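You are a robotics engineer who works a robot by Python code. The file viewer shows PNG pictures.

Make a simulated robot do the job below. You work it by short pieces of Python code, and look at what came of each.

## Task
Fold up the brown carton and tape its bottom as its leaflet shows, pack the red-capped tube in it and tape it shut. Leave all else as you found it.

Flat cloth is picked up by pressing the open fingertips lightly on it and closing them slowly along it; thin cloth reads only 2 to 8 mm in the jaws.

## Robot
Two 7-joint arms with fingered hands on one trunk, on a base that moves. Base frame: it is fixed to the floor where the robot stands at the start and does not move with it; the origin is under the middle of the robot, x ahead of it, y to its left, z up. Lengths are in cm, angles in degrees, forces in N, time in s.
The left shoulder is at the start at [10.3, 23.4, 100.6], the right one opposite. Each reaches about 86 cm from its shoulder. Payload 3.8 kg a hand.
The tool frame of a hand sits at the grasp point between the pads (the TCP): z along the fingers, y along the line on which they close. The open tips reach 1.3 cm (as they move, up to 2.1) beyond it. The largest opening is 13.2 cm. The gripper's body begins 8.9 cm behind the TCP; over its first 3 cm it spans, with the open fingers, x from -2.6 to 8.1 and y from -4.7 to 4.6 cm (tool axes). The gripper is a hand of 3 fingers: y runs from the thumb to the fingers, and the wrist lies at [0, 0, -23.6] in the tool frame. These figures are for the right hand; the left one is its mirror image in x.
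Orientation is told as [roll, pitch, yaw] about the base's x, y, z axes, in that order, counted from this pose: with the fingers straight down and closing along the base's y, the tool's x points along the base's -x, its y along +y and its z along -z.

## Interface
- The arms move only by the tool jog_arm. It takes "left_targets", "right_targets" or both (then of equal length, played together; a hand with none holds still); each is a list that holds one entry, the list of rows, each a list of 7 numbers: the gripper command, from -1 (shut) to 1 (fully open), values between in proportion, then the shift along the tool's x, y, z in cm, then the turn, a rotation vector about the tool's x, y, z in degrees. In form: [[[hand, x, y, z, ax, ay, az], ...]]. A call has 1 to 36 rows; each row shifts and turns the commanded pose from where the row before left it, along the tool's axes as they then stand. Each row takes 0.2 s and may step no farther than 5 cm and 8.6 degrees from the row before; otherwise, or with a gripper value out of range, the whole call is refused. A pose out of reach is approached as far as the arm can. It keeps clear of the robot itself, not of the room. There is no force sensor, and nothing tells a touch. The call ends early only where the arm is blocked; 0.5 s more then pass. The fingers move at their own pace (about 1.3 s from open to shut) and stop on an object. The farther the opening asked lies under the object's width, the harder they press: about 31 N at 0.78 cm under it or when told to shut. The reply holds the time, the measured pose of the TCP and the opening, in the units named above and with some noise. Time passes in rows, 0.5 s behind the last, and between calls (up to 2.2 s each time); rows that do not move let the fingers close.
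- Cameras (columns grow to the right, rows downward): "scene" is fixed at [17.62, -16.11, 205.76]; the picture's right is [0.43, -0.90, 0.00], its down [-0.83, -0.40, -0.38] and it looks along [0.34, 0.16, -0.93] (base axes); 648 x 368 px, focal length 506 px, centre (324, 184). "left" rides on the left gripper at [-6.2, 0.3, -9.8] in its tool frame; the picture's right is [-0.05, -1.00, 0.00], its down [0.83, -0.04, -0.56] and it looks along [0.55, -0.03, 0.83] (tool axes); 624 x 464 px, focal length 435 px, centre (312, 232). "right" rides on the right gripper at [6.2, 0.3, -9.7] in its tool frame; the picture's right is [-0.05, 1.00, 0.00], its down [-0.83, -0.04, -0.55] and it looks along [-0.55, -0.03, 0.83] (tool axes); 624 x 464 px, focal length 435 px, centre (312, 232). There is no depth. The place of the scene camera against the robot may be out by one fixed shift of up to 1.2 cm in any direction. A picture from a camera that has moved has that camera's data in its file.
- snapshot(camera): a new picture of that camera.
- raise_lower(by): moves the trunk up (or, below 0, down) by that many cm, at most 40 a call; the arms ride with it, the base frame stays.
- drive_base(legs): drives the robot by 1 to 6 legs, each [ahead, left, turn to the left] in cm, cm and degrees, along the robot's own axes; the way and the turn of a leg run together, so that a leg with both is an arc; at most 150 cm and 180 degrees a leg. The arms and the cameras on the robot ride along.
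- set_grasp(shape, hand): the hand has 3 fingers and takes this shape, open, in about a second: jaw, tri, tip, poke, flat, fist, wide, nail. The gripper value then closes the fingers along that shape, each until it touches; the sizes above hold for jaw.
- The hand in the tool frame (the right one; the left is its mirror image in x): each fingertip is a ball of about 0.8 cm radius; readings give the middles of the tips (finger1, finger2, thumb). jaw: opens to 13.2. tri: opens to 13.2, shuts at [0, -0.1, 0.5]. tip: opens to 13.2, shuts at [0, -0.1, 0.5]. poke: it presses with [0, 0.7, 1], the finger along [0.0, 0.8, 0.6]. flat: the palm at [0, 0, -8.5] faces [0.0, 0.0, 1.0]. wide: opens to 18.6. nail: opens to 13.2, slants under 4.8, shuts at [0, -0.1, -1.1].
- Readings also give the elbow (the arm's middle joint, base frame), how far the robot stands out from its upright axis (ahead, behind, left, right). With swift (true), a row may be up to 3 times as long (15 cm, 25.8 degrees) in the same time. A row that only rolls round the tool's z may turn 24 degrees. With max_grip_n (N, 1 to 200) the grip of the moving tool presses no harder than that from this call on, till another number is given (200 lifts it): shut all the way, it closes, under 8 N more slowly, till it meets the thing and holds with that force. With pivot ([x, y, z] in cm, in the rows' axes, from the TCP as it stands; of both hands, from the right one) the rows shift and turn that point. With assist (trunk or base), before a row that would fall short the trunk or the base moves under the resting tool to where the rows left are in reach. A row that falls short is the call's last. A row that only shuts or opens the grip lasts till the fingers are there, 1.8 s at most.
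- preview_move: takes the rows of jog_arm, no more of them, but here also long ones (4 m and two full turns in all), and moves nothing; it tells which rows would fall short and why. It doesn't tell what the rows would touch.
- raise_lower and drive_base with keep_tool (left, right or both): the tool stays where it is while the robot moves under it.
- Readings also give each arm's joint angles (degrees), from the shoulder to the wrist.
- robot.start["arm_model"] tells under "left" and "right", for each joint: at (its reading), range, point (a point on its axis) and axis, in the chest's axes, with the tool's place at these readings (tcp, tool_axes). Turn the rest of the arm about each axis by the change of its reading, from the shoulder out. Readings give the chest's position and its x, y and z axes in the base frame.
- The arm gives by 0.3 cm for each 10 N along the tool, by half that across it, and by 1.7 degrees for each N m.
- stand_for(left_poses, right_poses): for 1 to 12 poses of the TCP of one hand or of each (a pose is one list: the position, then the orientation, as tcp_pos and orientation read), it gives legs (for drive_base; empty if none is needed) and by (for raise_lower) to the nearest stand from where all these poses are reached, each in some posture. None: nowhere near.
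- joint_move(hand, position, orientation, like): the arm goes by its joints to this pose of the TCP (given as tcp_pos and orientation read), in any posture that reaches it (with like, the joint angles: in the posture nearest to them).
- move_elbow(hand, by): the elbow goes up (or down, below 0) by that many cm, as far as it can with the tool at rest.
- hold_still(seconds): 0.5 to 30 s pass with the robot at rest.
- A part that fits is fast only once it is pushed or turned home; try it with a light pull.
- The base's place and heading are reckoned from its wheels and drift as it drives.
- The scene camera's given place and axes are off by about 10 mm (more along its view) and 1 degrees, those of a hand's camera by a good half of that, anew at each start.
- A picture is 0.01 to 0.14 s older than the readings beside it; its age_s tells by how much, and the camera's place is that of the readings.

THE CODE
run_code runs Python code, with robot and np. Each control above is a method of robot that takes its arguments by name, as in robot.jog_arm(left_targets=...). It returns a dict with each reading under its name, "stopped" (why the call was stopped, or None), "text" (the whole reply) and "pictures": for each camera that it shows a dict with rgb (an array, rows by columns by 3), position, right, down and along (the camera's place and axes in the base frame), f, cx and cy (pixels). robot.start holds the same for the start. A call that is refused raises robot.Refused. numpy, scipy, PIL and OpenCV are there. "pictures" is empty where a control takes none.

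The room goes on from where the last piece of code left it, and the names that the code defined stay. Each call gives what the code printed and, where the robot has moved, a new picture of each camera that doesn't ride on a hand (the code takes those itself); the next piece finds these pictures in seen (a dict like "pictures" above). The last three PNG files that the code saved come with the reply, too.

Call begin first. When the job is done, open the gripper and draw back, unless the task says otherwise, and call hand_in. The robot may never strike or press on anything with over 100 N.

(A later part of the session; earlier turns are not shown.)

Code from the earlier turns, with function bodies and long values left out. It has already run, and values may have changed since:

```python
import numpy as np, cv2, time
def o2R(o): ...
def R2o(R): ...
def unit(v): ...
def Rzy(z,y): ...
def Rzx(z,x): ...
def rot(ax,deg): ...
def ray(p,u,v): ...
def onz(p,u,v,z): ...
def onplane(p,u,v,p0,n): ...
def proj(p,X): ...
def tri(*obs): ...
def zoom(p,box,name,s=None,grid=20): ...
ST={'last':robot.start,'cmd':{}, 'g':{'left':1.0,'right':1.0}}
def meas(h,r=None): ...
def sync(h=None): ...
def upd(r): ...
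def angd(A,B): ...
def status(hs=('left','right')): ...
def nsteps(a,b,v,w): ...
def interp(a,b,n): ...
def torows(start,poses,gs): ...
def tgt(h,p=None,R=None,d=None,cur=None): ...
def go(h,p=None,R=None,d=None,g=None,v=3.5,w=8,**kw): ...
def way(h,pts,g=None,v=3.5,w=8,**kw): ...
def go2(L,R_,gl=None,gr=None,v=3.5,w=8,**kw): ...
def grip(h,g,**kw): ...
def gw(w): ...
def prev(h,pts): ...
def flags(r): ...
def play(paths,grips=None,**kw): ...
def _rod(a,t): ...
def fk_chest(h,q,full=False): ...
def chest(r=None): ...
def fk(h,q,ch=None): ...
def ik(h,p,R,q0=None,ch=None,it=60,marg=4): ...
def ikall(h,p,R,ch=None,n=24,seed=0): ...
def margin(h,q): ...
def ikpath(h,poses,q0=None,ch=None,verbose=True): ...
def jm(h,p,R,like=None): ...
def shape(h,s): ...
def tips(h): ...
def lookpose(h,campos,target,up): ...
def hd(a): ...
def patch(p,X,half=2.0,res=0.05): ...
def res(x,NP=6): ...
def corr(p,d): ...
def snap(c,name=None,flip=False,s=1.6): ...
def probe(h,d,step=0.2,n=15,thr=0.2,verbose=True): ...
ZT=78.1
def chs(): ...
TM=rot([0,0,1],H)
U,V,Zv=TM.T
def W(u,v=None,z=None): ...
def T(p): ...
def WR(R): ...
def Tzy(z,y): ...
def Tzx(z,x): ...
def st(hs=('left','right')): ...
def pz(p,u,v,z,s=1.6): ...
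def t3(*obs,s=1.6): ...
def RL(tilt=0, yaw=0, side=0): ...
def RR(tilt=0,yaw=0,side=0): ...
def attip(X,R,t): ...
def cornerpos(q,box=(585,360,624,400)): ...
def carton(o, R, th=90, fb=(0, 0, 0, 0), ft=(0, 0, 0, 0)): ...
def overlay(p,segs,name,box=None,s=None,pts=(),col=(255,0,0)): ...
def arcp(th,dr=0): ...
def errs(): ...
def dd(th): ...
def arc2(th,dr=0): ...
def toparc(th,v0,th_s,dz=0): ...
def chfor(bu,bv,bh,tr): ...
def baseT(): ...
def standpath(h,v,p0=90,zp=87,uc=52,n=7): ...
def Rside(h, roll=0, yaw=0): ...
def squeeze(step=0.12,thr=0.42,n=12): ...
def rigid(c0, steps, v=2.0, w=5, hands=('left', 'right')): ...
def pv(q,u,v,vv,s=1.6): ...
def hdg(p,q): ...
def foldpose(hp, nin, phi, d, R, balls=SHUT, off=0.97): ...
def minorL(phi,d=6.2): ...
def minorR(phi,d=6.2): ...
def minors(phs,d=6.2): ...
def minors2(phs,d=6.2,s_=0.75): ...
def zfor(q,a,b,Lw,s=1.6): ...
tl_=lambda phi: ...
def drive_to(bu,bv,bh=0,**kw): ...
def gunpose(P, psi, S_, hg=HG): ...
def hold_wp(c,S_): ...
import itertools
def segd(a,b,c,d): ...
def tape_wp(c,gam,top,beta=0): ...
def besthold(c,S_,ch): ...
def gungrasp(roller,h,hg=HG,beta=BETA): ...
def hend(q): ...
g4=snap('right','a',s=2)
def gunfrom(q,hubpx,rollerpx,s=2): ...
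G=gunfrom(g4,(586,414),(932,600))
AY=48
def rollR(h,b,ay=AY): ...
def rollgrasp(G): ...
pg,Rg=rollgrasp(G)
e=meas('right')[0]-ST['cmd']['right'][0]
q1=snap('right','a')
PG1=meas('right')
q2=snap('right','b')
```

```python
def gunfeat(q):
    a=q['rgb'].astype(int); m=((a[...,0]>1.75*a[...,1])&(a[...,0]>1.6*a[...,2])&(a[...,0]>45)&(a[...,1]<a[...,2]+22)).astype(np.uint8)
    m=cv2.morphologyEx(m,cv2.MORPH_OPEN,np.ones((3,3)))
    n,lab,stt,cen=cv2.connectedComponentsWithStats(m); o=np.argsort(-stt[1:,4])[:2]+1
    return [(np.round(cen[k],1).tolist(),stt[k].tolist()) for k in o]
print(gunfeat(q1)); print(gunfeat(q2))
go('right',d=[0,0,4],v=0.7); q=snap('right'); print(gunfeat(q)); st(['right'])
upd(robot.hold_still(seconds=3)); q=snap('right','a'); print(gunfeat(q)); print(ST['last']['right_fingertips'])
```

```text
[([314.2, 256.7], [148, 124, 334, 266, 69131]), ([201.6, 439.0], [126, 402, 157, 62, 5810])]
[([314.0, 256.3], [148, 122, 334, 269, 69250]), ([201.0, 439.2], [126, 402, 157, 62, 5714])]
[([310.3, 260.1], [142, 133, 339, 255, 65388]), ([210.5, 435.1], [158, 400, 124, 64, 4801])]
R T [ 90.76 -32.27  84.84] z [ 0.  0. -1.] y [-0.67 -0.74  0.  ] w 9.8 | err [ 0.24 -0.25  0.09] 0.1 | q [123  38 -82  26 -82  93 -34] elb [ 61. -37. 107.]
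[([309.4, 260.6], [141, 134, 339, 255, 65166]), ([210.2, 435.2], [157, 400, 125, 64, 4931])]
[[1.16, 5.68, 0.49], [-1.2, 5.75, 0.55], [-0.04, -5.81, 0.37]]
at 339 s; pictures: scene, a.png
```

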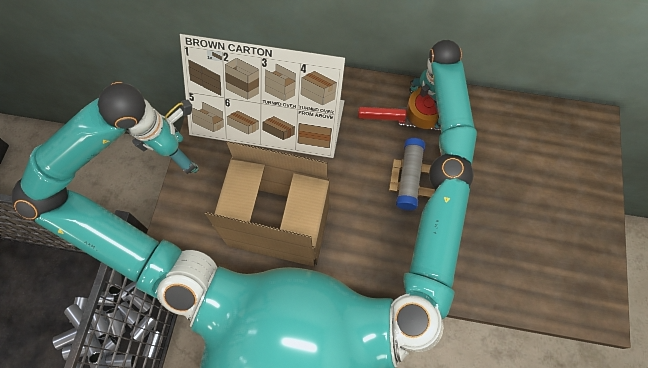

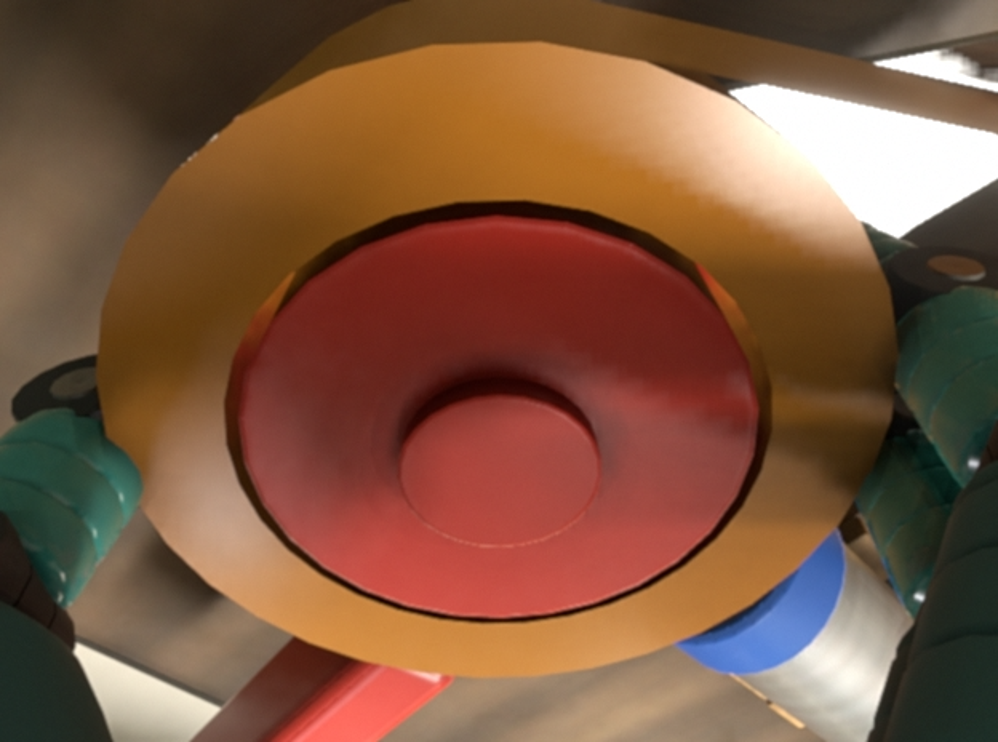

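```python
go('right',W(82,-34,96),v=2)
# gun frame in the tool frame: columns h,b,axis ; origin at the roller's middle
def gun_in_tool(G,pose):
    h=G['h']; b=np.cross(h,[0,0,1.]); ro=G['hub']-10.66*h-5.94*b; p,R=pose
    return R.T@(W(ro)-p),R.T@TM@np.column_stack([h,b,np.cross(h,b)])
GT=gun_in_tool(G,PG1); print(GT)
def gunpose(P,psi,S_):
    S_=unit(S_); z=np.array([0,0,1.]); t=np.radians(psi); h=S_*np.cos(t)+z*np.sin(t); b=-S_*np.sin(t)+z*np.cos(t)
    R=TM@np.column_stack([h,b,np.cross(h,b)])@GT[1].T
    return W(P)-R@GT[0],R
def tape_wp(c,gam,top):
    S_=np.array([-np.sin(np.radians(gam)),np.cos(np.radians(gam)),0]); c=np.array([c[0],c[1],top])
    wp=[(-16,-5,120),(-13.4,-5,120),(-13.4,0,115),(-12,1.2,95),(-8,1.2,65),(0,1.2,45),(10,1.2,35),(13.4,0,25),(13.4,-7.5,25),(16,-7.5,65)]
    return [gunpose(c+S_*s+[0,0,z],ps,S_) for s,z,ps in wp],S_,c
res_=[]
for gam,du,dv,tr in itertools.product([25,40,55,70,85],[48,54,60,66],[-12,-4,4,12],[8]):
    ch=chfor(0,0,0,tr); P,S_,c=tape_wp((du,dv),gam,96.7)
    qs,w=ikpath('right',P,q0=[80,60,-50,80,-10,50,-50],ch=ch,verbose=False)
    if w[0]>0.3 or w[1]>1: continue
    hm=besthold(c,S_,ch)
    tor=(ch[0]+ch[1]@[0,0,5],ch[0]+ch[1]@[0,0,-25]); dm=99
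    for q,(p,R) in zip(qs,P):
        _,_,pts=fk('right',q,ch); dm=min(dm,segd(pts[3],pts[5],*tor),segd(pts[5],p,*tor))
    mr=min(margin('right',q) for q in qs)
    res_.append((min(mr,*hm),round(mr),np.round(hm).tolist(),round(dm),gam,du,dv,tr,[round(q[5]) for q in qs[::3]],[round(q[6]) for q in qs[::3]],round(qs[-2][6])))
for r_ in sorted(res_,reverse=True)[:16]: print(r_[1:])
```

```text
(array([ 3.84, 11.69,  0.21]), array([[-0.74,  0.67,  0.  ],
       [-0.67, -0.74, -0.  ],
       [-0.  , -0.  ,  1.  ]]))
(29, [31.0, 21.0], 26, 40, 60, 12, 8, [0, -18, -72, -73], [-32, -40, -80, -59], -83)
(21, [25.0, 34.0], 24, 55, 60, 12, 8, [35, 12, -56, -56], [-22, -27, -64, -48], -73)
(18, [26.0, 27.0], 21, 40, 54, 12, 8, [-9, -27, -85, -84], [-36, -47, -87, -65], -88)
(17, [30.0, 26.0], 23, 40, 60, 4, 8, [10, -8, -72, -72], [-30, -36, -80, -59], -84)
(16, [29.0, 15.0], 25, 25, 54, 12, 8, [-36, -58, -96, -93], [-48, -64, -101, -74], -99)
(21, [41.0, 13.0], 27, 25, 60, 4, 8, [-19, -38, -88, -85], [-46, -59, -100, -75], -99)
(13, [25.0, 39.0], 19, 55, 54, 12, 8, [19, 1, -67, -68], [-24, -28, -69, -52], -77)
(23, [43.0, 12.0], 28, 25, 60, 12, 8, [-29, -48, -85, -83], [-45, -61, -98, -71], -97)
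(10, [18.0, 33.0], 16, 40, 48, 12, 8, [-17, -36, -97, -95], [-39, -52, -92, -69], -92)
(9, [27.0, 20.0], 22, 25, 54, 4, 8, [-24, -46, -100, -95], [-48, -61, -104, -79], -103)
(8, [26.0, 32.0], 18, 40, 54, 4, 8, [2, -16, -86, -84], [-35, -44, -89, -67], -92)
(8, [25.0, 38.0], 24, 55, 60, 4, 8, [44, 21, -52, -52], [-22, -28, -67, -47], -78)
(7, [33.0, 30.0], 23, 40, 60, -4, 8, [21, 4, -68, -68], [-28, -33, -81, -58], -88)
(6, [14.0, 40.0], 13, 55, 48, 12, 8, [9, -8, -80, -81], [-27, -33, -75, -57], -80)
(6, [24.0, 22.0], 20, 25, 48, 12, 8, [-42, -68, -106, -102], [-50, -66, -103, -77], -101)
(4, [29.0, 24.0], 19, 25, 54, -4, 8, [-11, -31, -88, -78], [-50, -59, -157, -117], -142)
at 341 s; pictures: scene
```

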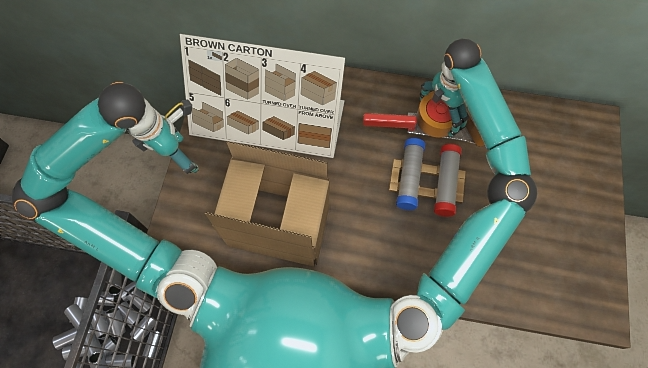

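```python
go('right',W(72,-48,94),rollR(np.array([0,1.,0]),np.array([1.,0,0])),v=2.5)
drive_to(-2,-14)
go('right',W(50,-56,90),rollR(np.array([0,1.,0]),np.array([1.,0,0])),v=2); st(); q=snap('right','a'); print(gunfeat(q))
```

```text
base [ -1.4 -13.5  -0.3] None {}
L T [ 31.39  15.26 113.66] z [ 0.13 -0.13 -0.98] y [ 0.67  0.74 -0.01] w 5.98 | err [ 0.02 -0.01 -0.01] 0.0 | q [165 100 -77 112 -46 116 -71] elb [ 16.  38. 118.]
R T [ 50.12 -55.98  89.84] z [ 0.  0. -1.] y [-0.75 -0.67 -0.  ] w 9.79 | err [ 0.12  0.02 -0.16] 0.3 | q [120  96 -81  92 -76  93 -18] elb [ 22. -65. 111.]
[([311.8, 259.6], [147, 134, 333, 253, 65258]), ([209.9, 434.5], [159, 398, 113, 66, 4474])]
at 346 s; pictures: scene, a.png
```

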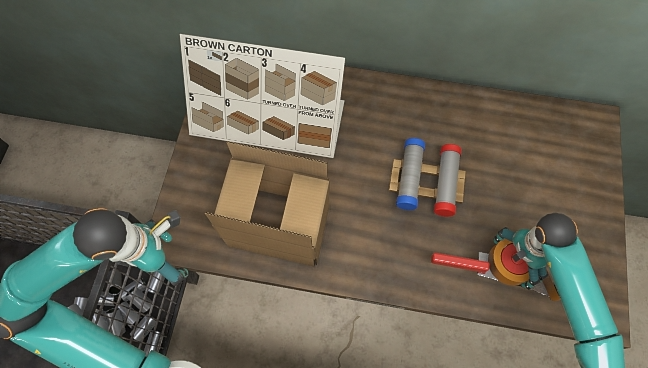

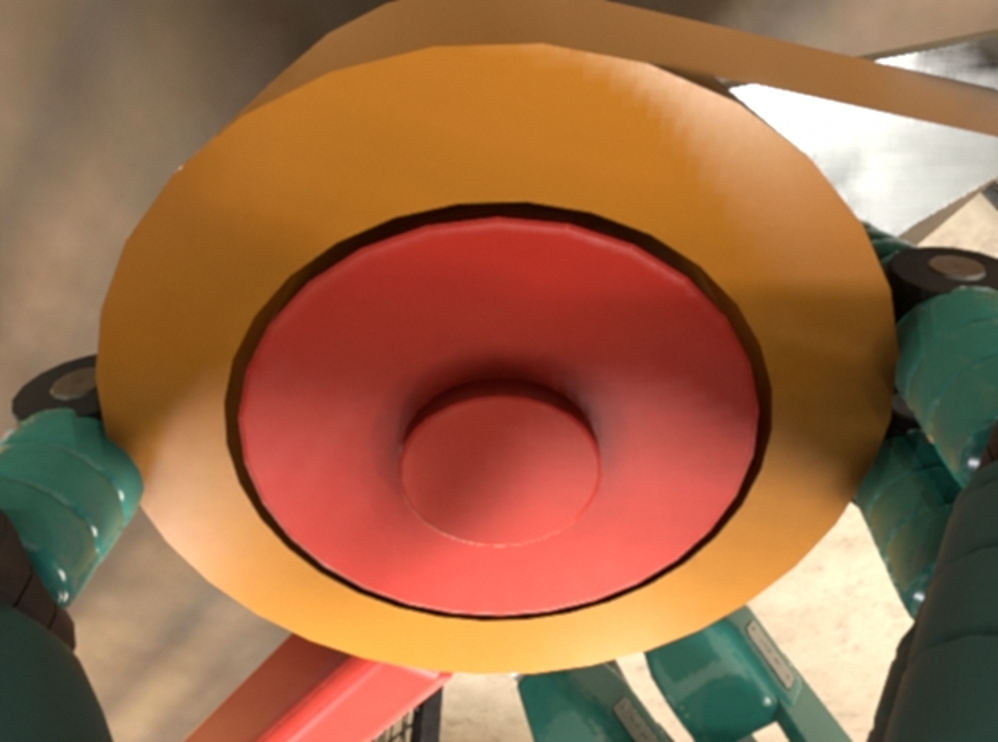

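```python
go('right',W(50,-56,82.5),v=1.5); go('right',W(50,-56,81.1),v=0.35); st(['right'])
grip('right',1); upd(robot.hold_still(seconds=1.5)); go('right',d=[0,0,9],v=1.5)
p,R=lookpose('right',W(49,-57,110),W(49,-57,80),U); go('right',p,R); upd(robot.hold_still(seconds=0.5)); g5=snap('right','a',s=1.6)
upd(robot.raise_lower(by=6)); sync()
go('left',W(46,14,117),RL(38,-20),g=gw(8)); go('right',W(50,-16,117),RR(35,25),g=gw(8)); upd(robot.hold_still(seconds=0.5)); st()
qL=snap('left','b'); qR=snap('right','c')
```

```text
R T [ 50.11 -55.95  81.13] z [ 0.  0. -1.] y [-0.74 -0.67 -0.  ] w 9.79 | err [0.11 0.05 0.03] 0.1 | q [110  95 -84  96 -79  80 -17] elb [ 22. -66. 109.]
L T [ 45.99  14.06 117.03] z [ 0.58 -0.21 -0.79] y [0.34 0.94 0.  ] w 7.8 | err [-0.01  0.06  0.03] 0.3 | q [143 103 -74 117 -73  83 -60] elb [ 15.  39. 122.]
R T [ 50.16 -15.84 116.91] z [ 0.52  0.24 -0.82] y [ 0.42 -0.91  0.  ] w 7.97 | err [ 0.16  0.16 -0.09] 0.3 | q [128  52 -49 102 -94 100 -35] elb [ 35. -47. 121.]
at 362 s; pictures: scene, a.png, b.png, c.png
```

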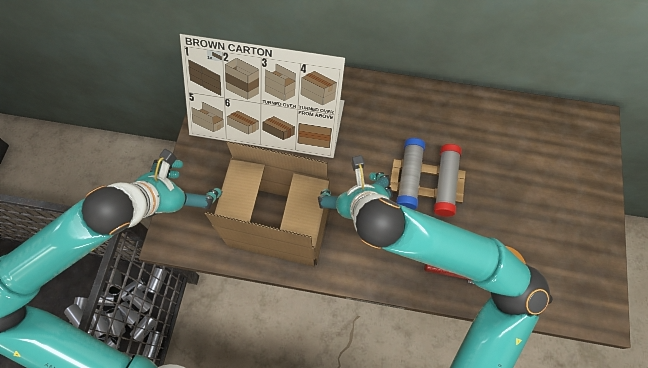

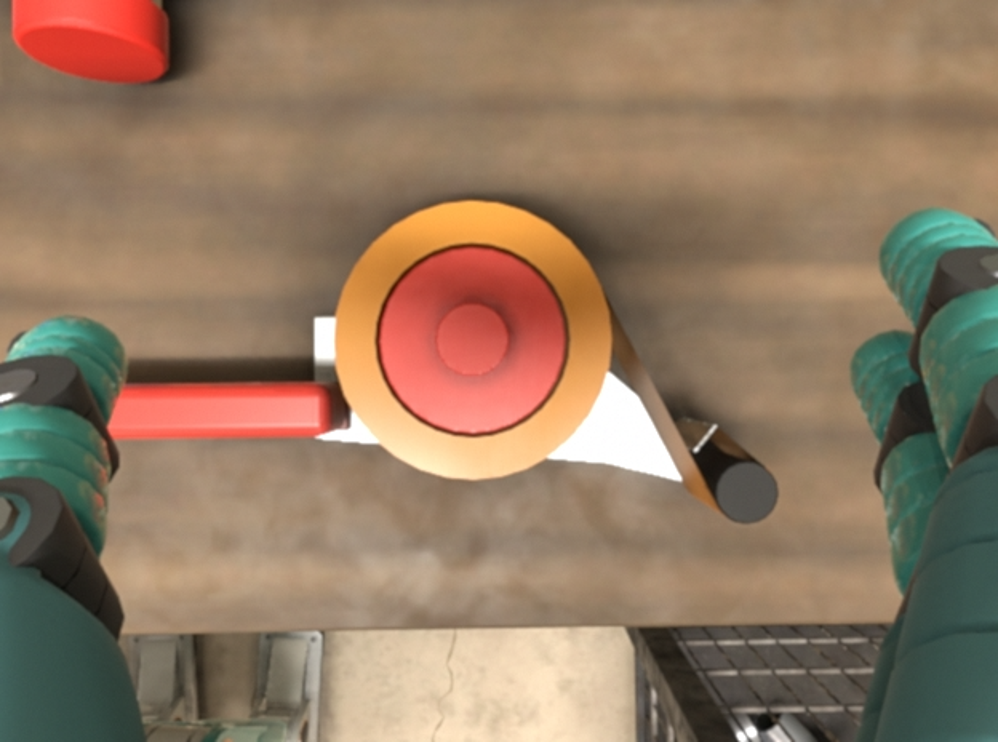

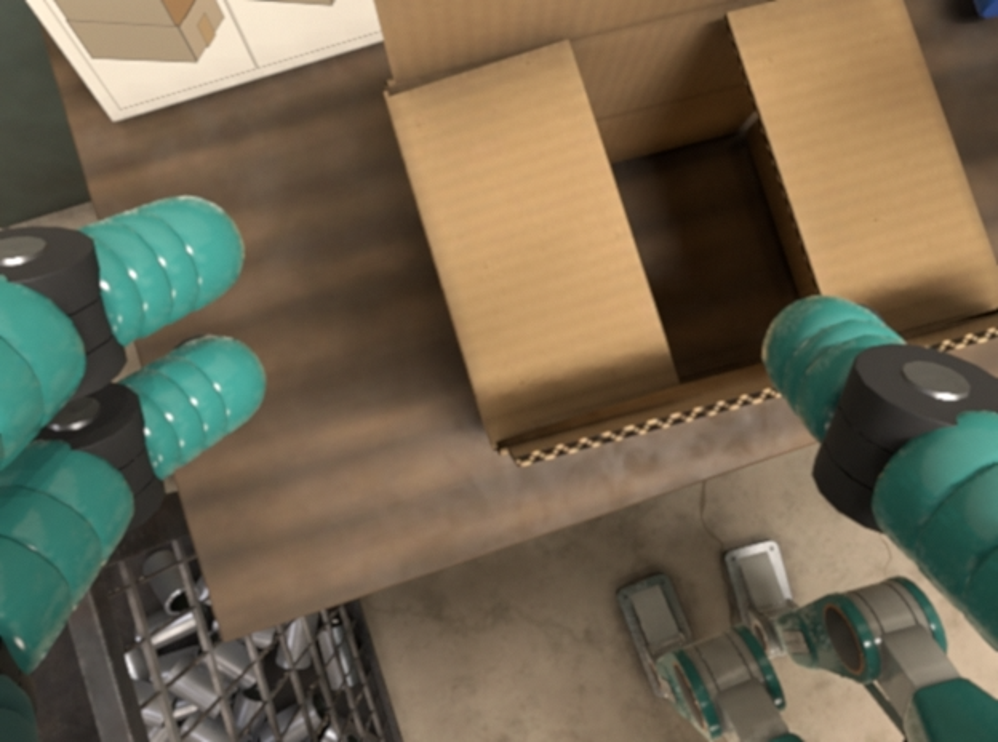

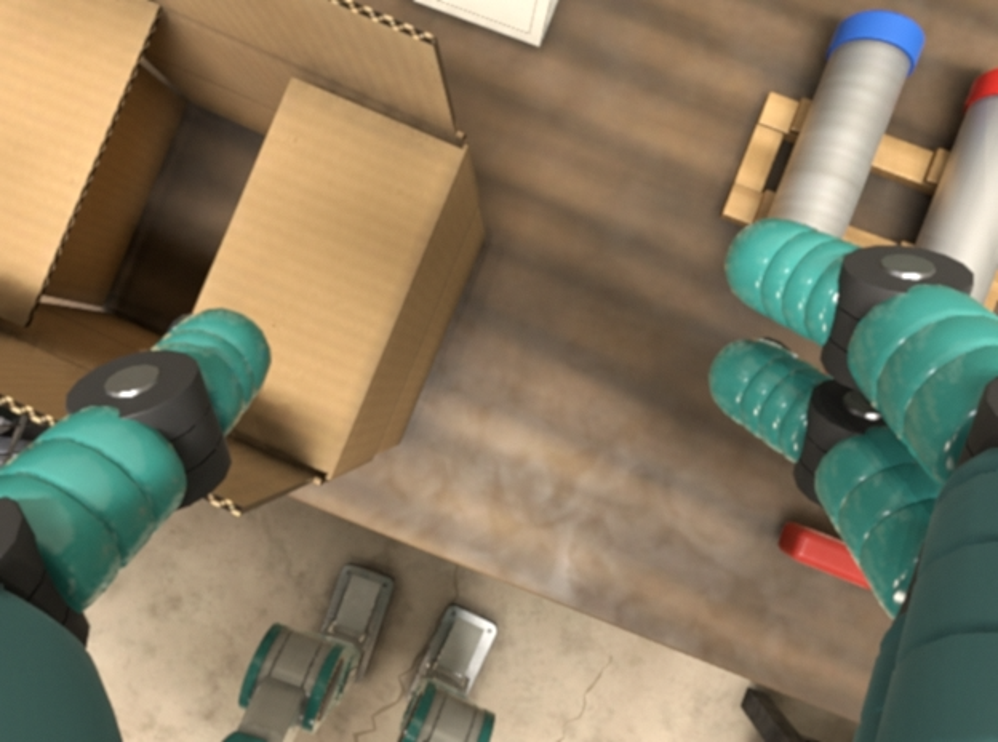

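```python
G=gunfrom(g5,(473,339),(747,491),1.6); print(G)
print('leaflet L',pz(qL,113,121,78.3),'R',pz(qR,540,45,78.3),'table corner',pz(qL,222,641,ZT),'edge',pz(qR,500,583,ZT),'rack',pz(qR,723,216,78.2),pz(qR,769,92,79.2))
print('maj NL',pz(qL,517,464,104.95),'NR',pz(qR,241,513,104.95),'FR',pz(qR,434,37,104.95))
print('minor hinge L',pz(qL,388,96,96.3),pz(qL,492,446,96.3),'R',pz(qR,466,148,96.3),pz(qR,330,476,96.3))
print(pz(qL,780,393,104.95),pz(qR,0,400,104.95),pz(qR,340,1,104.95))
```

```text
hub [ 50.08 -55.99  83.8 ] roller [ 44.06 -66.54  83.4 ] dist 12.146396877512393
{'hub': array([ 50.08, -55.99,  80.9 ]), 'h': array([0.01, 1.  , 0.  ])}
leaflet L [73.58 33.53 78.3 ] R [73.79 -8.51 78.3 ] table corner [36.06 36.5  78.1 ] edge [ 36.08 -20.18  78.1 ] rack [ 66.79 -25.51  78.2 ] [ 75.94 -25.17  79.2 ]
maj NL [ 43.37  14.14 104.95] NR [ 42.15  -9.01 104.95] FR [ 60.08  -9.13 104.95]
minor hinge L [60.62 14.38 96.3 ] [43.82 14.72 96.3 ] R [59.39 -9.87 96.3 ] [42.61 -9.6  96.3 ]
[ 42.91   5.17 104.95] [ 42.63   0.47 104.95] [ 60.1   -5.54 104.95]
at 362 s; pictures: none, as the robot has not moved
```

```python
SHIFT=W([-0.3,0.55,0])
_snap0=snap
def snap(c,name=None,flip=False,s=1.6):
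    q=_snap0(c,name,flip,s)
    if c=='scene': q['position']=q['position']+SHIFT
    return q
upd(robot.raise_lower(by=3)); sync()
c0=np.array([51.65,2.4,102.0]); nB=hd(-3.0); sB=hd(87.0)
XL=c0+nB*8.9+sB*6.5; XR=c0-nB*8.9-sB*6.5; print(XL,XR)
Rl_=RL(22,-93); Rr_=RR(22,87)
pl=attip(XL,Rl_,[0,0,0.45]); pr=attip(XR,Rr_,[0,0,0.45])
Rq=rot([0,0,1],43); c1=np.array([56,-1.5,102])
for h,p,R in (('left',pl,Rl_),('right',pr,Rr_)):
    pa=[(p+[0,0,7],R),(p,R),(W(c1+Rq@(T(p)-c0)),TM@Rq@TM.T@R)]; ikpath(h,pa); prev(h,pa)
```

```text
[ 60.88   8.43 102.  ] [ 42.42  -3.63 102.  ]
[ 111   53  -50   46  -80  108 -158] 0.0 0.0 elb [ 27.  31. 119.]
[ 103   56  -52   56  -78  100 -156] 0.0 0.0 elb [ 26.  33. 116.]
[  98   71  -53   86  -82   84 -100] 0.0 0.0 elb [ 20.  38. 116.]
every row is in reach
left fingertips at the last pose, as now bent (base frame): [[58.0, 27.4, 102.5], [56.1, 28.5, 101.6], [51.5, 20.1, 102.2]]
[116  34 -52  91 -80  91 -91] 0.0 0.0 elb [ 46. -29. 119.]
[110  35 -57  97 -85  85 -90] 0.0 0.0 elb [ 47. -30. 116.]
[ 112   31  -57   55  -74  102 -167] 0.0 0.0 elb [ 46. -27. 116.]
every row is in reach
right fingertips at the last pose, as now bent (base frame): [[56.4, 6.7, 102.5], [58.2, 5.4, 101.6], [51.8, -1.9, 102.1]]
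at 363 s; pictures: scene
```

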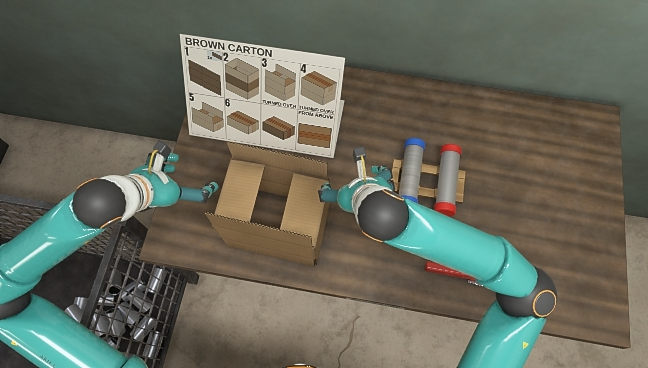

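```python
Rr_=RR(-22,-93); pr=attip(XR,Rr_,[0,0,0.45]); print(T(Rr_[:,2]),T(Rr_[:,0]))
pa=[(pr+[0,0,7],Rr_),(pr,Rr_),(W(c1+Rq@(T(pr)-c0)),TM@Rq@TM.T@Rr_)]; ikpath('right',pa)
go2((pl+[0,0,7],Rl_),(pr+[0,0,7],Rr_),gl=gw(4.5),gr=gw(4.5)); upd(robot.hold_still(seconds=0.5)); st()
qL=snap('left','a'); qR=snap('right','b')
```

```text
[ 0.02  0.37 -0.93] [-0.05 -0.93 -0.37]
[119  36 -57  92 -77  88  88] 0.0 0.0 elb [ 46. -29. 121.]
[113  37 -61  97 -82  81  90] 0.0 0.0 elb [ 47. -30. 117.]
[114  32 -61  55 -71 100  13] 0.0 0.0 elb [ 46. -27. 117.]
L T [ 60.74   8.52 109.5 ] z [-0.02 -0.37 -0.93] y [ 1.   -0.05  0.  ] w 4.54 | err [-0.14 -0.08  0.08] 0.2 | q [ 109   52  -45   47  -84  110 -157] elb [ 35.  22. 119.]
R T [ 42.39  -3.69 109.54] z [ 0.02  0.38 -0.93] y [-1.    0.05 -0.  ] w 4.51 | err [-0.02  0.11  0.12] 0.3 | q [119  37 -58  92 -76  86  88] elb [ 37. -41. 122.]
at 367 s; pictures: scene, a.png, b.png
```

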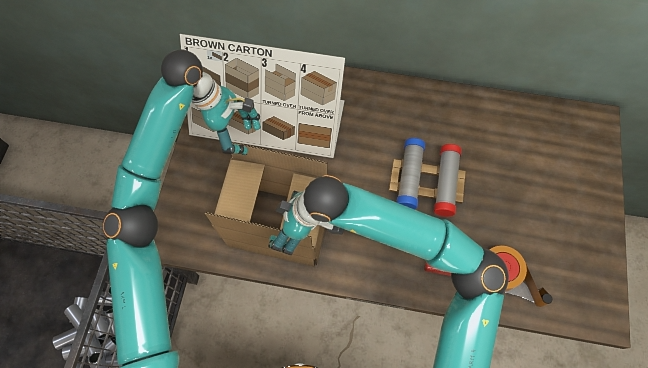

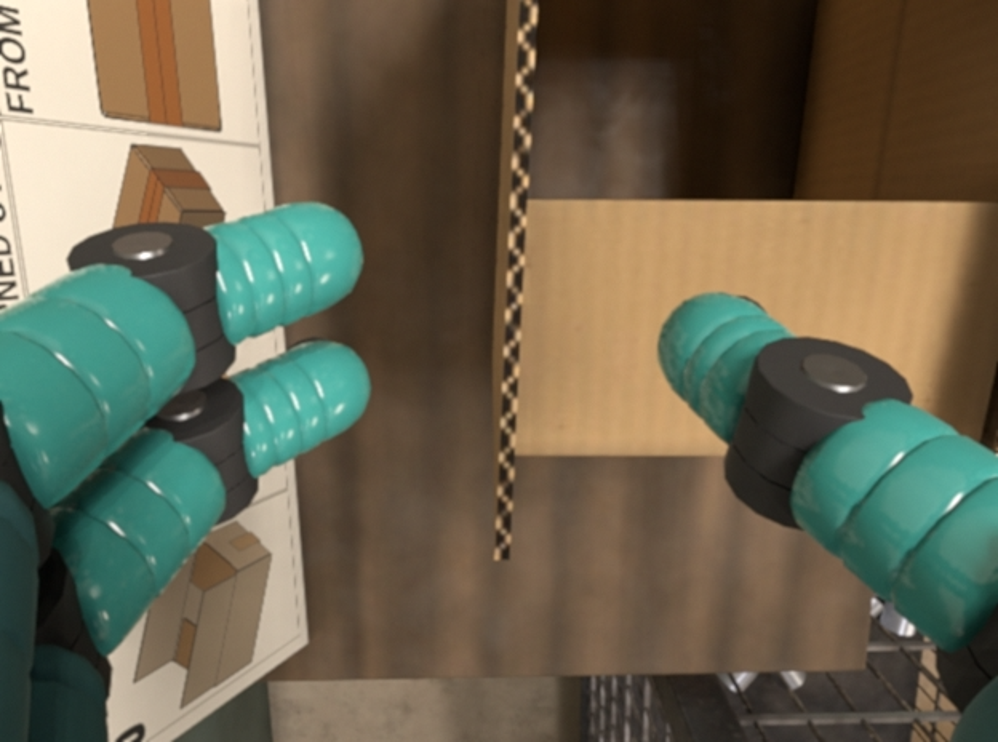

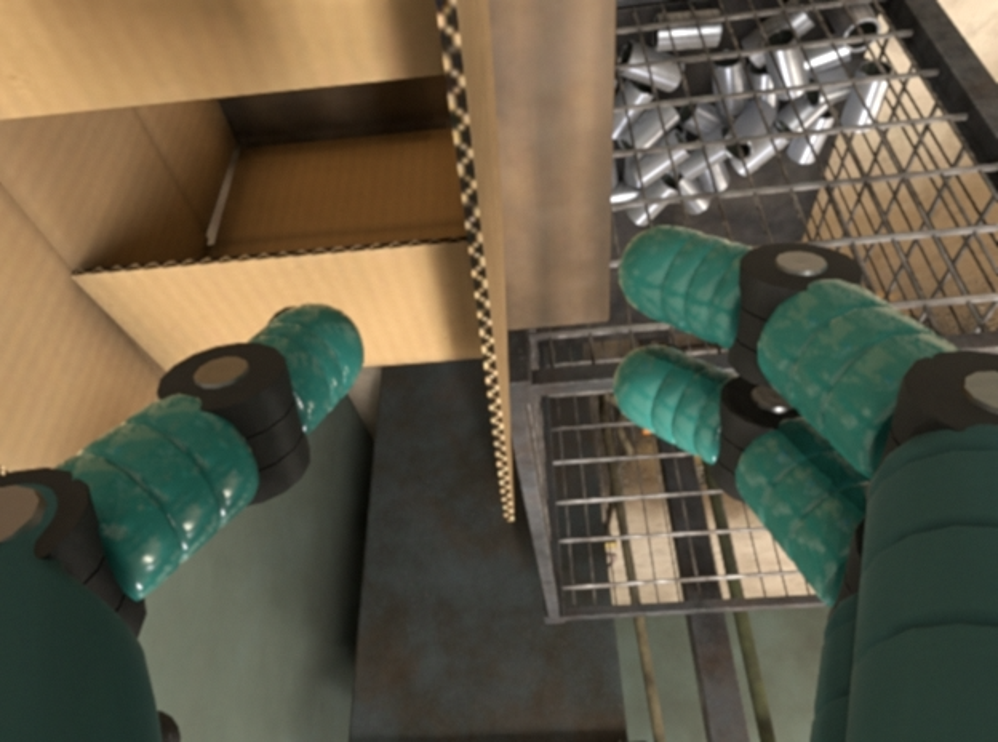

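```python
go2((pl,Rl_),(pr,Rr_),v=1.5)
play({'left':[ST['cmd']['left']],'right':[ST['cmd']['right']]},{'left':-1,'right':-1},max_grip_n=10); upd(robot.hold_still(seconds=1.5)); st()
print(ST['last']['left_fingertips'],ST['last']['right_fingertips'])
ok=rigid(c0,[(c0+[0,0,1.2],np.eye(3))],v=0.4); qL=snap('left','a'); S=snap('scene'); zoom(S,(180,120,360,280),'b.png',grid=0,s=4)
```

```text
L T [ 60.94   8.61 102.48] z [-0.02 -0.37 -0.93] y [ 1.   -0.05  0.  ] w 0.02 | err [0.05 0.02 0.06] 0.2 | q [ 100   53  -44   55  -84  103 -156] elb [ 34.  25. 115.]
R T [ 42.33  -3.66 102.52] z [ 0.02  0.38 -0.93] y [-1.    0.05 -0.  ] w 0.11 | err [-0.09  0.13  0.1 ] 0.2 | q [112  37 -62  98 -82  80  90] elb [ 37. -41. 118.]
[[-1.17, 0.53, 0.59], [1.16, 0.57, 0.45], [-0.01, -0.98, 0.44]] [[1.2, 0.53, 0.43], [-1.22, 0.58, 0.47], [-0.01, -1.14, 0.36]]
at 375 s; pictures: scene, a.png, b.png
```

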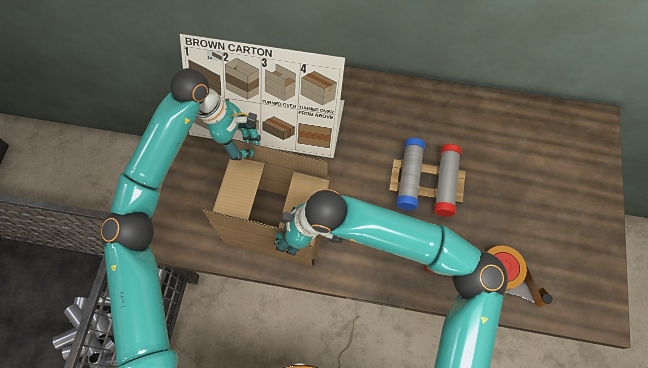

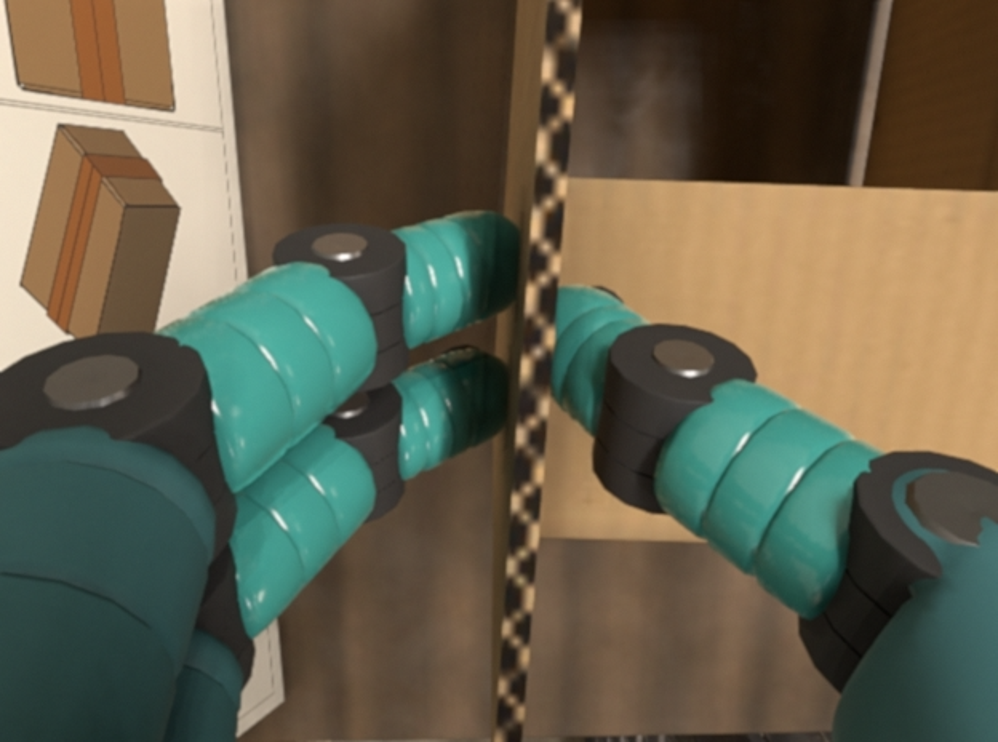

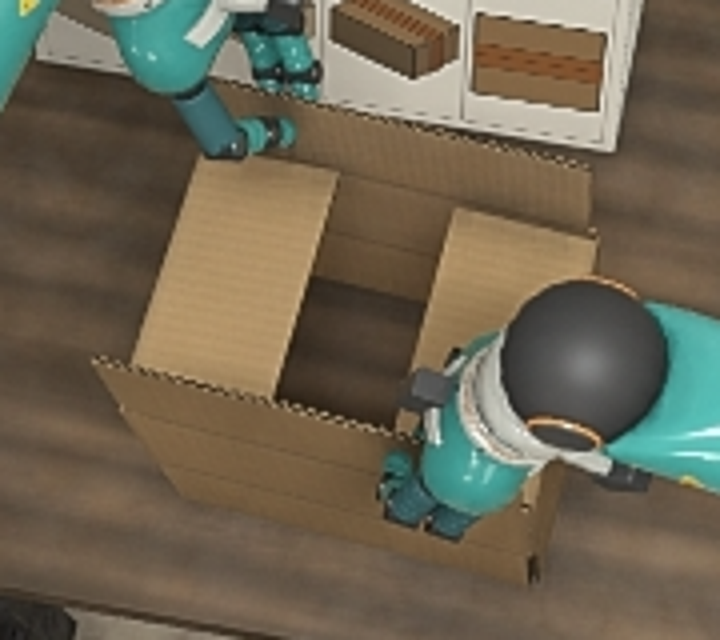

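```python
c1=np.array([55.5,-1.5,102.0])
ok=rigid(c0+[0,0,1.2],[(c1+[0,0,1.2],Rq)],v=0.6,w=2.5)
S_=hd(130); nL=hd(40)
go2((ST['cmd']['left'][0]-W(S_)*0.35,None),(ST['cmd']['right'][0]+W(S_)*0.35,None),v=0.2)
go2((ST['cmd']['left'][0]-[0,0,1.2],None),(ST['cmd']['right'][0]-[0,0,1.2],None),v=0.3); st()
play({'left':[ST['cmd']['left']],'right':[ST['cmd']['right']]},{'left':gw(5),'right':gw(5)}); upd(robot.hold_still(seconds=1))
go2((ST['cmd']['left'][0]+[0,0,7],None),(ST['cmd']['right'][0]+[0,0,7],None),v=1.5)
go2((W(50,8,117),RL(36,-50)),(W(52,-12,117),RR(35,40)),gl=gw(9),gr=gw(9)); upd(robot.hold_still(seconds=0.5)); st()
qL=snap('left','a'); qR=snap('right','b')
```

```text
L T [ 58.36   9.06 102.49] z [ 0.24 -0.29 -0.93] y [0.77 0.64 0.  ] w 0.02 | err [0.11 0.   0.07] 0.3 | q [  90   66  -42   87  -88   90 -100] elb [ 29.  31. 113.]
R T [ 52.66 -11.93 102.47] z [-0.24  0.29 -0.93] y [-0.77 -0.64 -0.  ] w 0.02 | err [-0.09  0.14  0.05] 0.4 | q [111  32 -59  58 -73 100  15] elb [ 38. -39. 117.]
L T [ 50.03   8.06 117.2 ] z [ 0.37 -0.45 -0.81] y [ 0.77  0.64 -0.  ] w 8.91 | err [0.03 0.06 0.2 ] 0.5 | q [ 93  79 -27 102 -74  91 -89] elb [ 25.  35. 118.]
R T [ 51.89 -11.98 117.09] z [ 0.45  0.37 -0.82] y [ 0.64 -0.76  0.01] w 8.73 | err [-0.11  0.02  0.09] 0.5 | q [121  50 -55  97 -92  85 -53] elb [ 35. -47. 124.]
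at 390 s; pictures: scene, a.png, b.png
```

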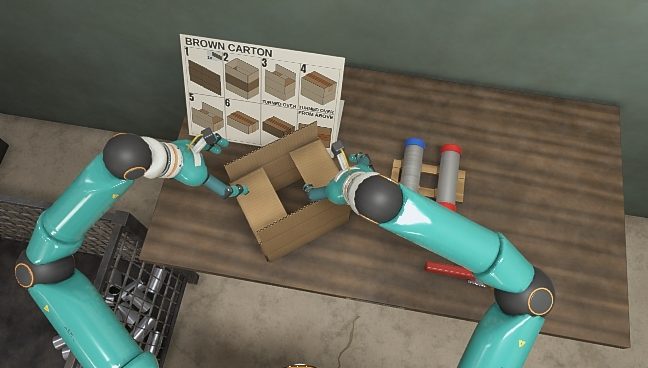

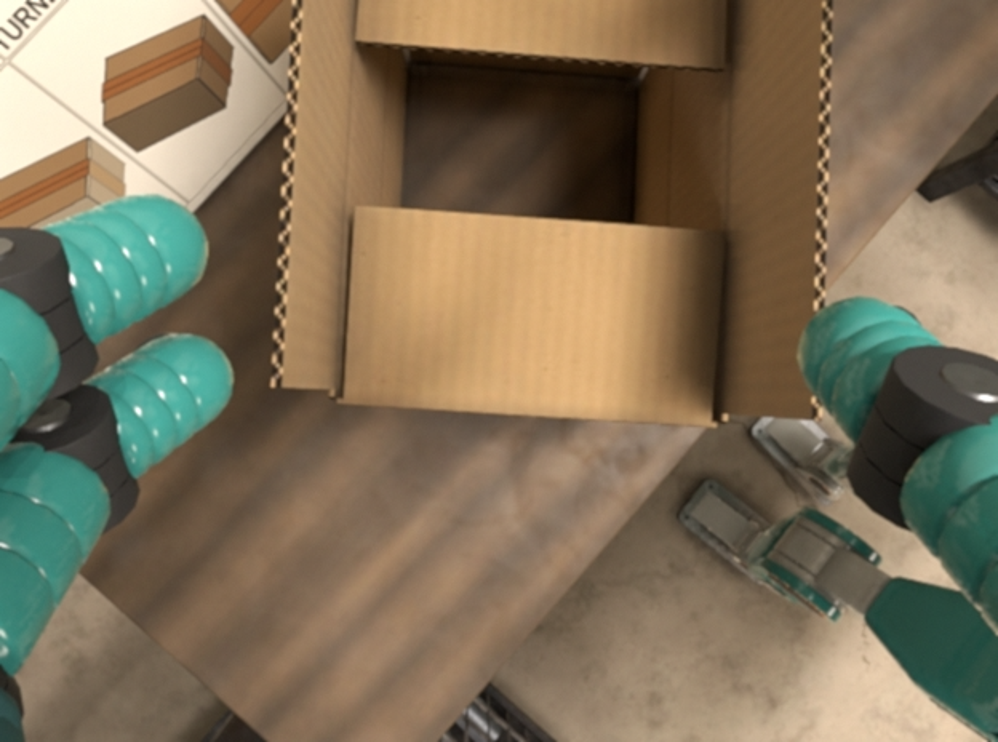

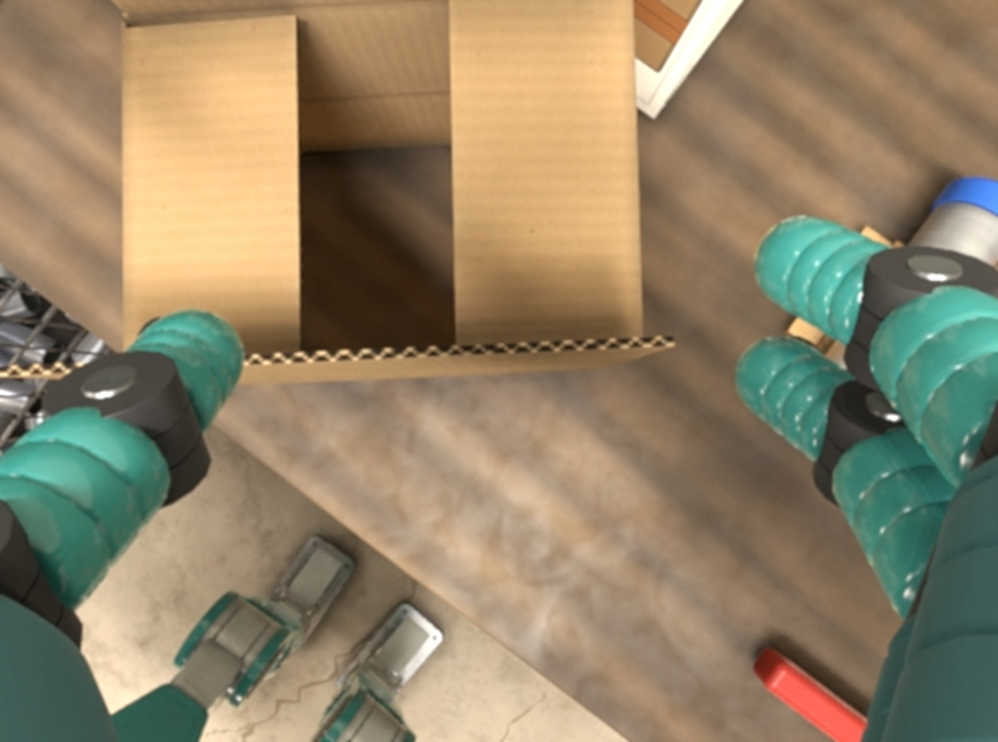

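```python
BX=dict(c=np.array([55.5,-1.5,0]),S=hd(130),n=hd(40))
def bx(X): d=np.array(X)-BX['c']; return np.array([d@BX['S'],d@BX['n'],d[2]])
def xb(s,n,z): return BX['c']+BX['S']*s+BX['n']*n+np.array([0,0,z])
print('maj far',bx(pz(qL,275,386,104.95)),bx(pz(qL,297,2,104.95)),'near',bx(pz(qL,819,416,104.95)),bx(pz(qL,826,2,104.95)),bx(pz(qR,674,342,104.95)),bx(pz(qR,2,373,104.95)))
print('minor hinge end',bx(pz(qL,343,402,96.3)),bx(pz(qL,712,423,96.3)),'tip',bx(pz(qL,355,206,96.3)),bx(pz(qL,724,231,96.3)))
print('minor start',bx(pz(qR,642,335,96.3)),bx(pz(qR,634,2,96.3)),'tip',bx(pz(qR,456,340,96.3)),bx(pz(qR,449,2,96.3)),bx(pz(qL,357,41,96.3)),bx(pz(qL,725,68,96.3)))
```

```text
maj far [ 11.53   8.87 104.95] [ -1.09   8.7  104.95] near [ 11.94  -8.88 104.95] [ -1.95  -8.9  104.95] [-11.52  -8.73 104.95] [ 12.06  -8.52 104.95]
minor hinge end [12.11  8.34 96.3 ] [12.53 -8.27 96.3 ] tip [ 3.28  8.16 96.3 ] [ 3.75 -8.64 96.3 ]
minor start [-12.02  -7.81  96.3 ] [-12.58   8.04  96.3 ] tip [-3.28 -7.56 96.3 ] [-3.79  8.65 96.3 ] [-4.28  8.37 96.3 ] [-3.82 -8.53 96.3 ]
at 390 s; pictures: none, as the robot has not moved
```

```python
def majL(phi,d=None,zh=96.55):
    d=np.interp(phi,[0,90],[6.0,5.2]) if d is None else d
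    return foldpose(xb(0,8.8,zh),-BX['n'],phi,d,RL(np.interp(phi,[0,90],[-6,0]),40,-20))
def majR(phi,d=None,zh=96.55):
    d=np.interp(phi,[0,90],[6.0,5.2]) if d is None else d
    return foldpose(xb(0,-8.8,zh),BX['n'],phi,d,RR(np.interp(phi,[0,90],[42,35]),40))
ph=[-20,0,45,90]
ikpath('left',[majL(x) for x in ph]); ikpath('right',[majR(x) for x in ph])
pl,Rl_=majL(-22); pr,Rr_=majR(-22)
prev('left',[(pl+[0,0,7],Rl_),(pl,Rl_),majL(90)]); prev('right',[(pr+[0,0,7],Rr_),(pr,Rr_),majR(90)]);
```

```text
[103  52 -52  54 -86  92 -25] 0.0 0.0 elb [ 27.  32. 115.]
[103  54 -53  60 -84  91 -21] 0.0 0.0 elb [ 27.  32. 116.]
[101  59 -55  79 -85  87  -7] 0.0 0.0 elb [ 25.  34. 116.]
[ 98  60 -58  89 -89  81   1] 0.0 0.0 elb [ 24.  35. 114.]
[ 106   52  -65  126 -118   73  -27] 0.0 0.0 elb [ 47. -39. 116.]
[ 109   50  -65  121 -116   72  -30] 0.0 0.0 elb [ 47. -38. 117.]
[ 111   42  -68  107 -113   70  -36] 0.0 0.0 elb [ 47. -33. 117.]
[ 110   38  -71  100 -111   69  -40] 0.0 0.0 elb [ 47. -31. 116.]
every row is in reach
left fingertips at the last pose, as now bent (base frame): [[52.7, 19.7, 95.6], [51.3, 17.7, 95.6], [60.2, 12.9, 99.3]]
every row is in reach
right fingertips at the last pose, as now bent (base frame): [[56.9, 7.9, 98.8], [55.8, 6.3, 97.4], [47.6, 13.2, 98.1]]
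at 390 s; pictures: scene
```

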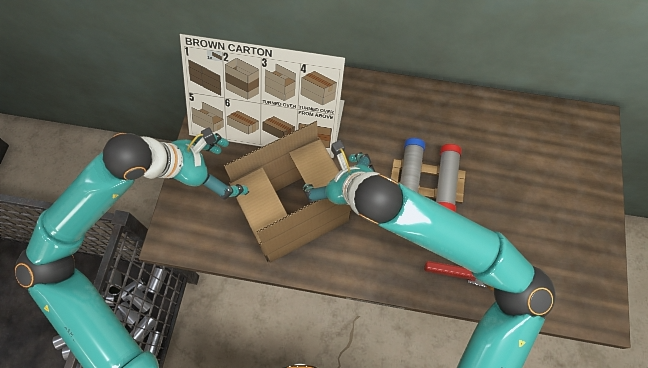

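```python
go2((pl+[0,0,9],Rl_),(pr+[0,0,9],Rr_),gl=-1,gr=-1,max_grip_n=200); upd(robot.hold_still(seconds=3)); st()
go2((pl,Rl_),(pr,Rr_),v=1.5)
phs=np.linspace(-22,50,20)[1:]; play({'left':[majL(x) for x in phs],'right':[majR(x) for x in phs]}); st()
S=snap('scene'); zoom(S,(190,100,380,280),'b.png',grid=0,s=4.5); qR=snap('right','a')
```

```text
L T [ 65.25   6.89 110.8 ] z [ 0.14 -0.33 -0.93] y [-0.6   0.72 -0.34] w 0.0 | err [-0.16 -0.13  0.35] 0.2 | q [114  48 -50  41 -88 102 -29] elb [ 35.  20. 120.]
R T [ 45.38 -10.02 110.49] z [ 0.51  0.43 -0.74] y [ 0.64 -0.77  0.  ] w 0.0 | err [-0.09  0.02  0.05] 0.2 | q [ 114   52  -57  121 -104   79  -32] elb [ 35. -49. 121.]
L T [ 59.76   2.51 101.97] z [ 0.18 -0.29 -0.94] y [-0.6   0.72 -0.34] w 0.0 | err [-0.    0.23  0.37] 0.1 | q [ 97  57 -48  79 -89  90  -7] elb [ 33.  26. 115.]
R T [ 51.27  -4.98 101.42] z [ 0.48  0.4  -0.78] y [ 0.64 -0.77  0.  ] w 0.0 | err [-0.19  0.04  0.33] 0.6 | q [ 108   40  -65  106 -115   73  -38] elb [ 37. -44. 116.]
at 403 s; pictures: scene, b.png, a.png
```

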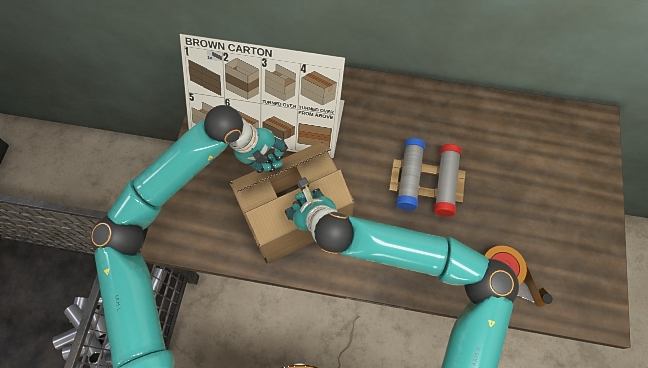

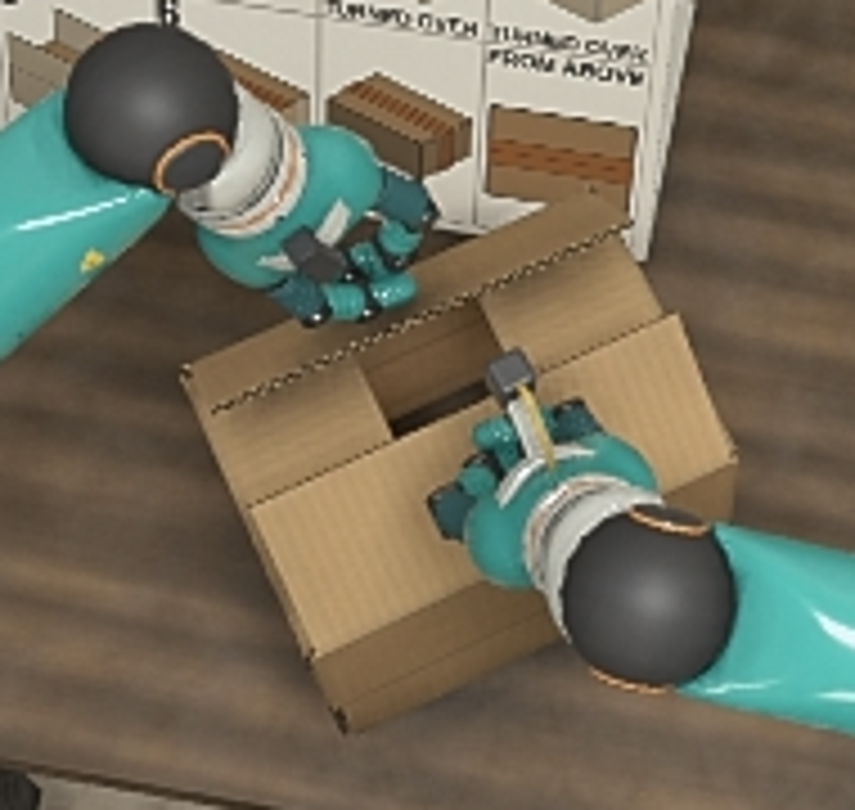

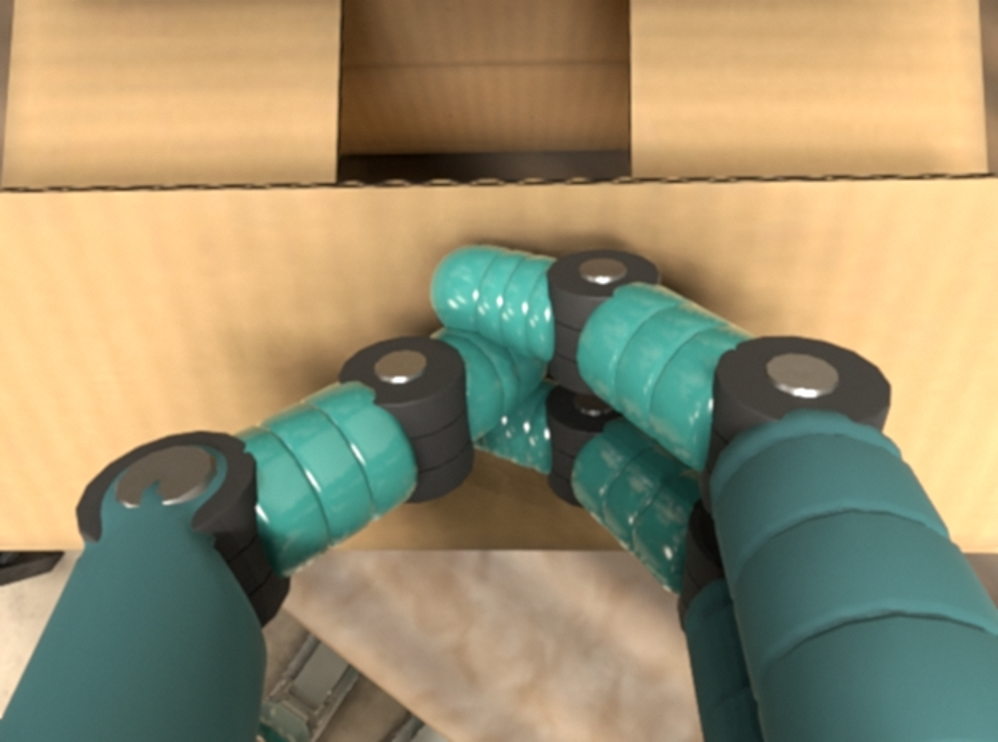

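```python
def majs(a,b,n):
    phs=np.linspace(a,b,n+1)[1:]; return play({'left':[majL(x) for x in phs],'right':[majR(x) for x in phs]})
def tz(): print('tips z',T(tips('left'))[:,2].min().round(2),T(tips('right'))[:,2].min().round(2),'errz',[round((meas(h)[0]-ST['cmd'][h][0])[2],2) for h in ('left','right')])
majs(50,82,8); tz()
for a in (82,86,90): majs(a,a+4,2); tz()
S=snap('scene'); zoom(S,(190,100,380,280),'b.png',grid=0,s=4.5); qR=snap('right','a'); qL=snap('left','c')
```

```text
tips z 98.72 98.83 errz [np.float64(0.45), np.float64(0.59)]
tips z 98.32 98.51 errz [np.float64(0.48), np.float64(0.56)]
tips z 97.82 98.14 errz [np.float64(0.55), np.float64(0.49)]
tips z 97.67 97.87 errz [np.float64(0.61), np.float64(0.52)]
at 410 s; pictures: scene, b.png, a.png, c.png
```

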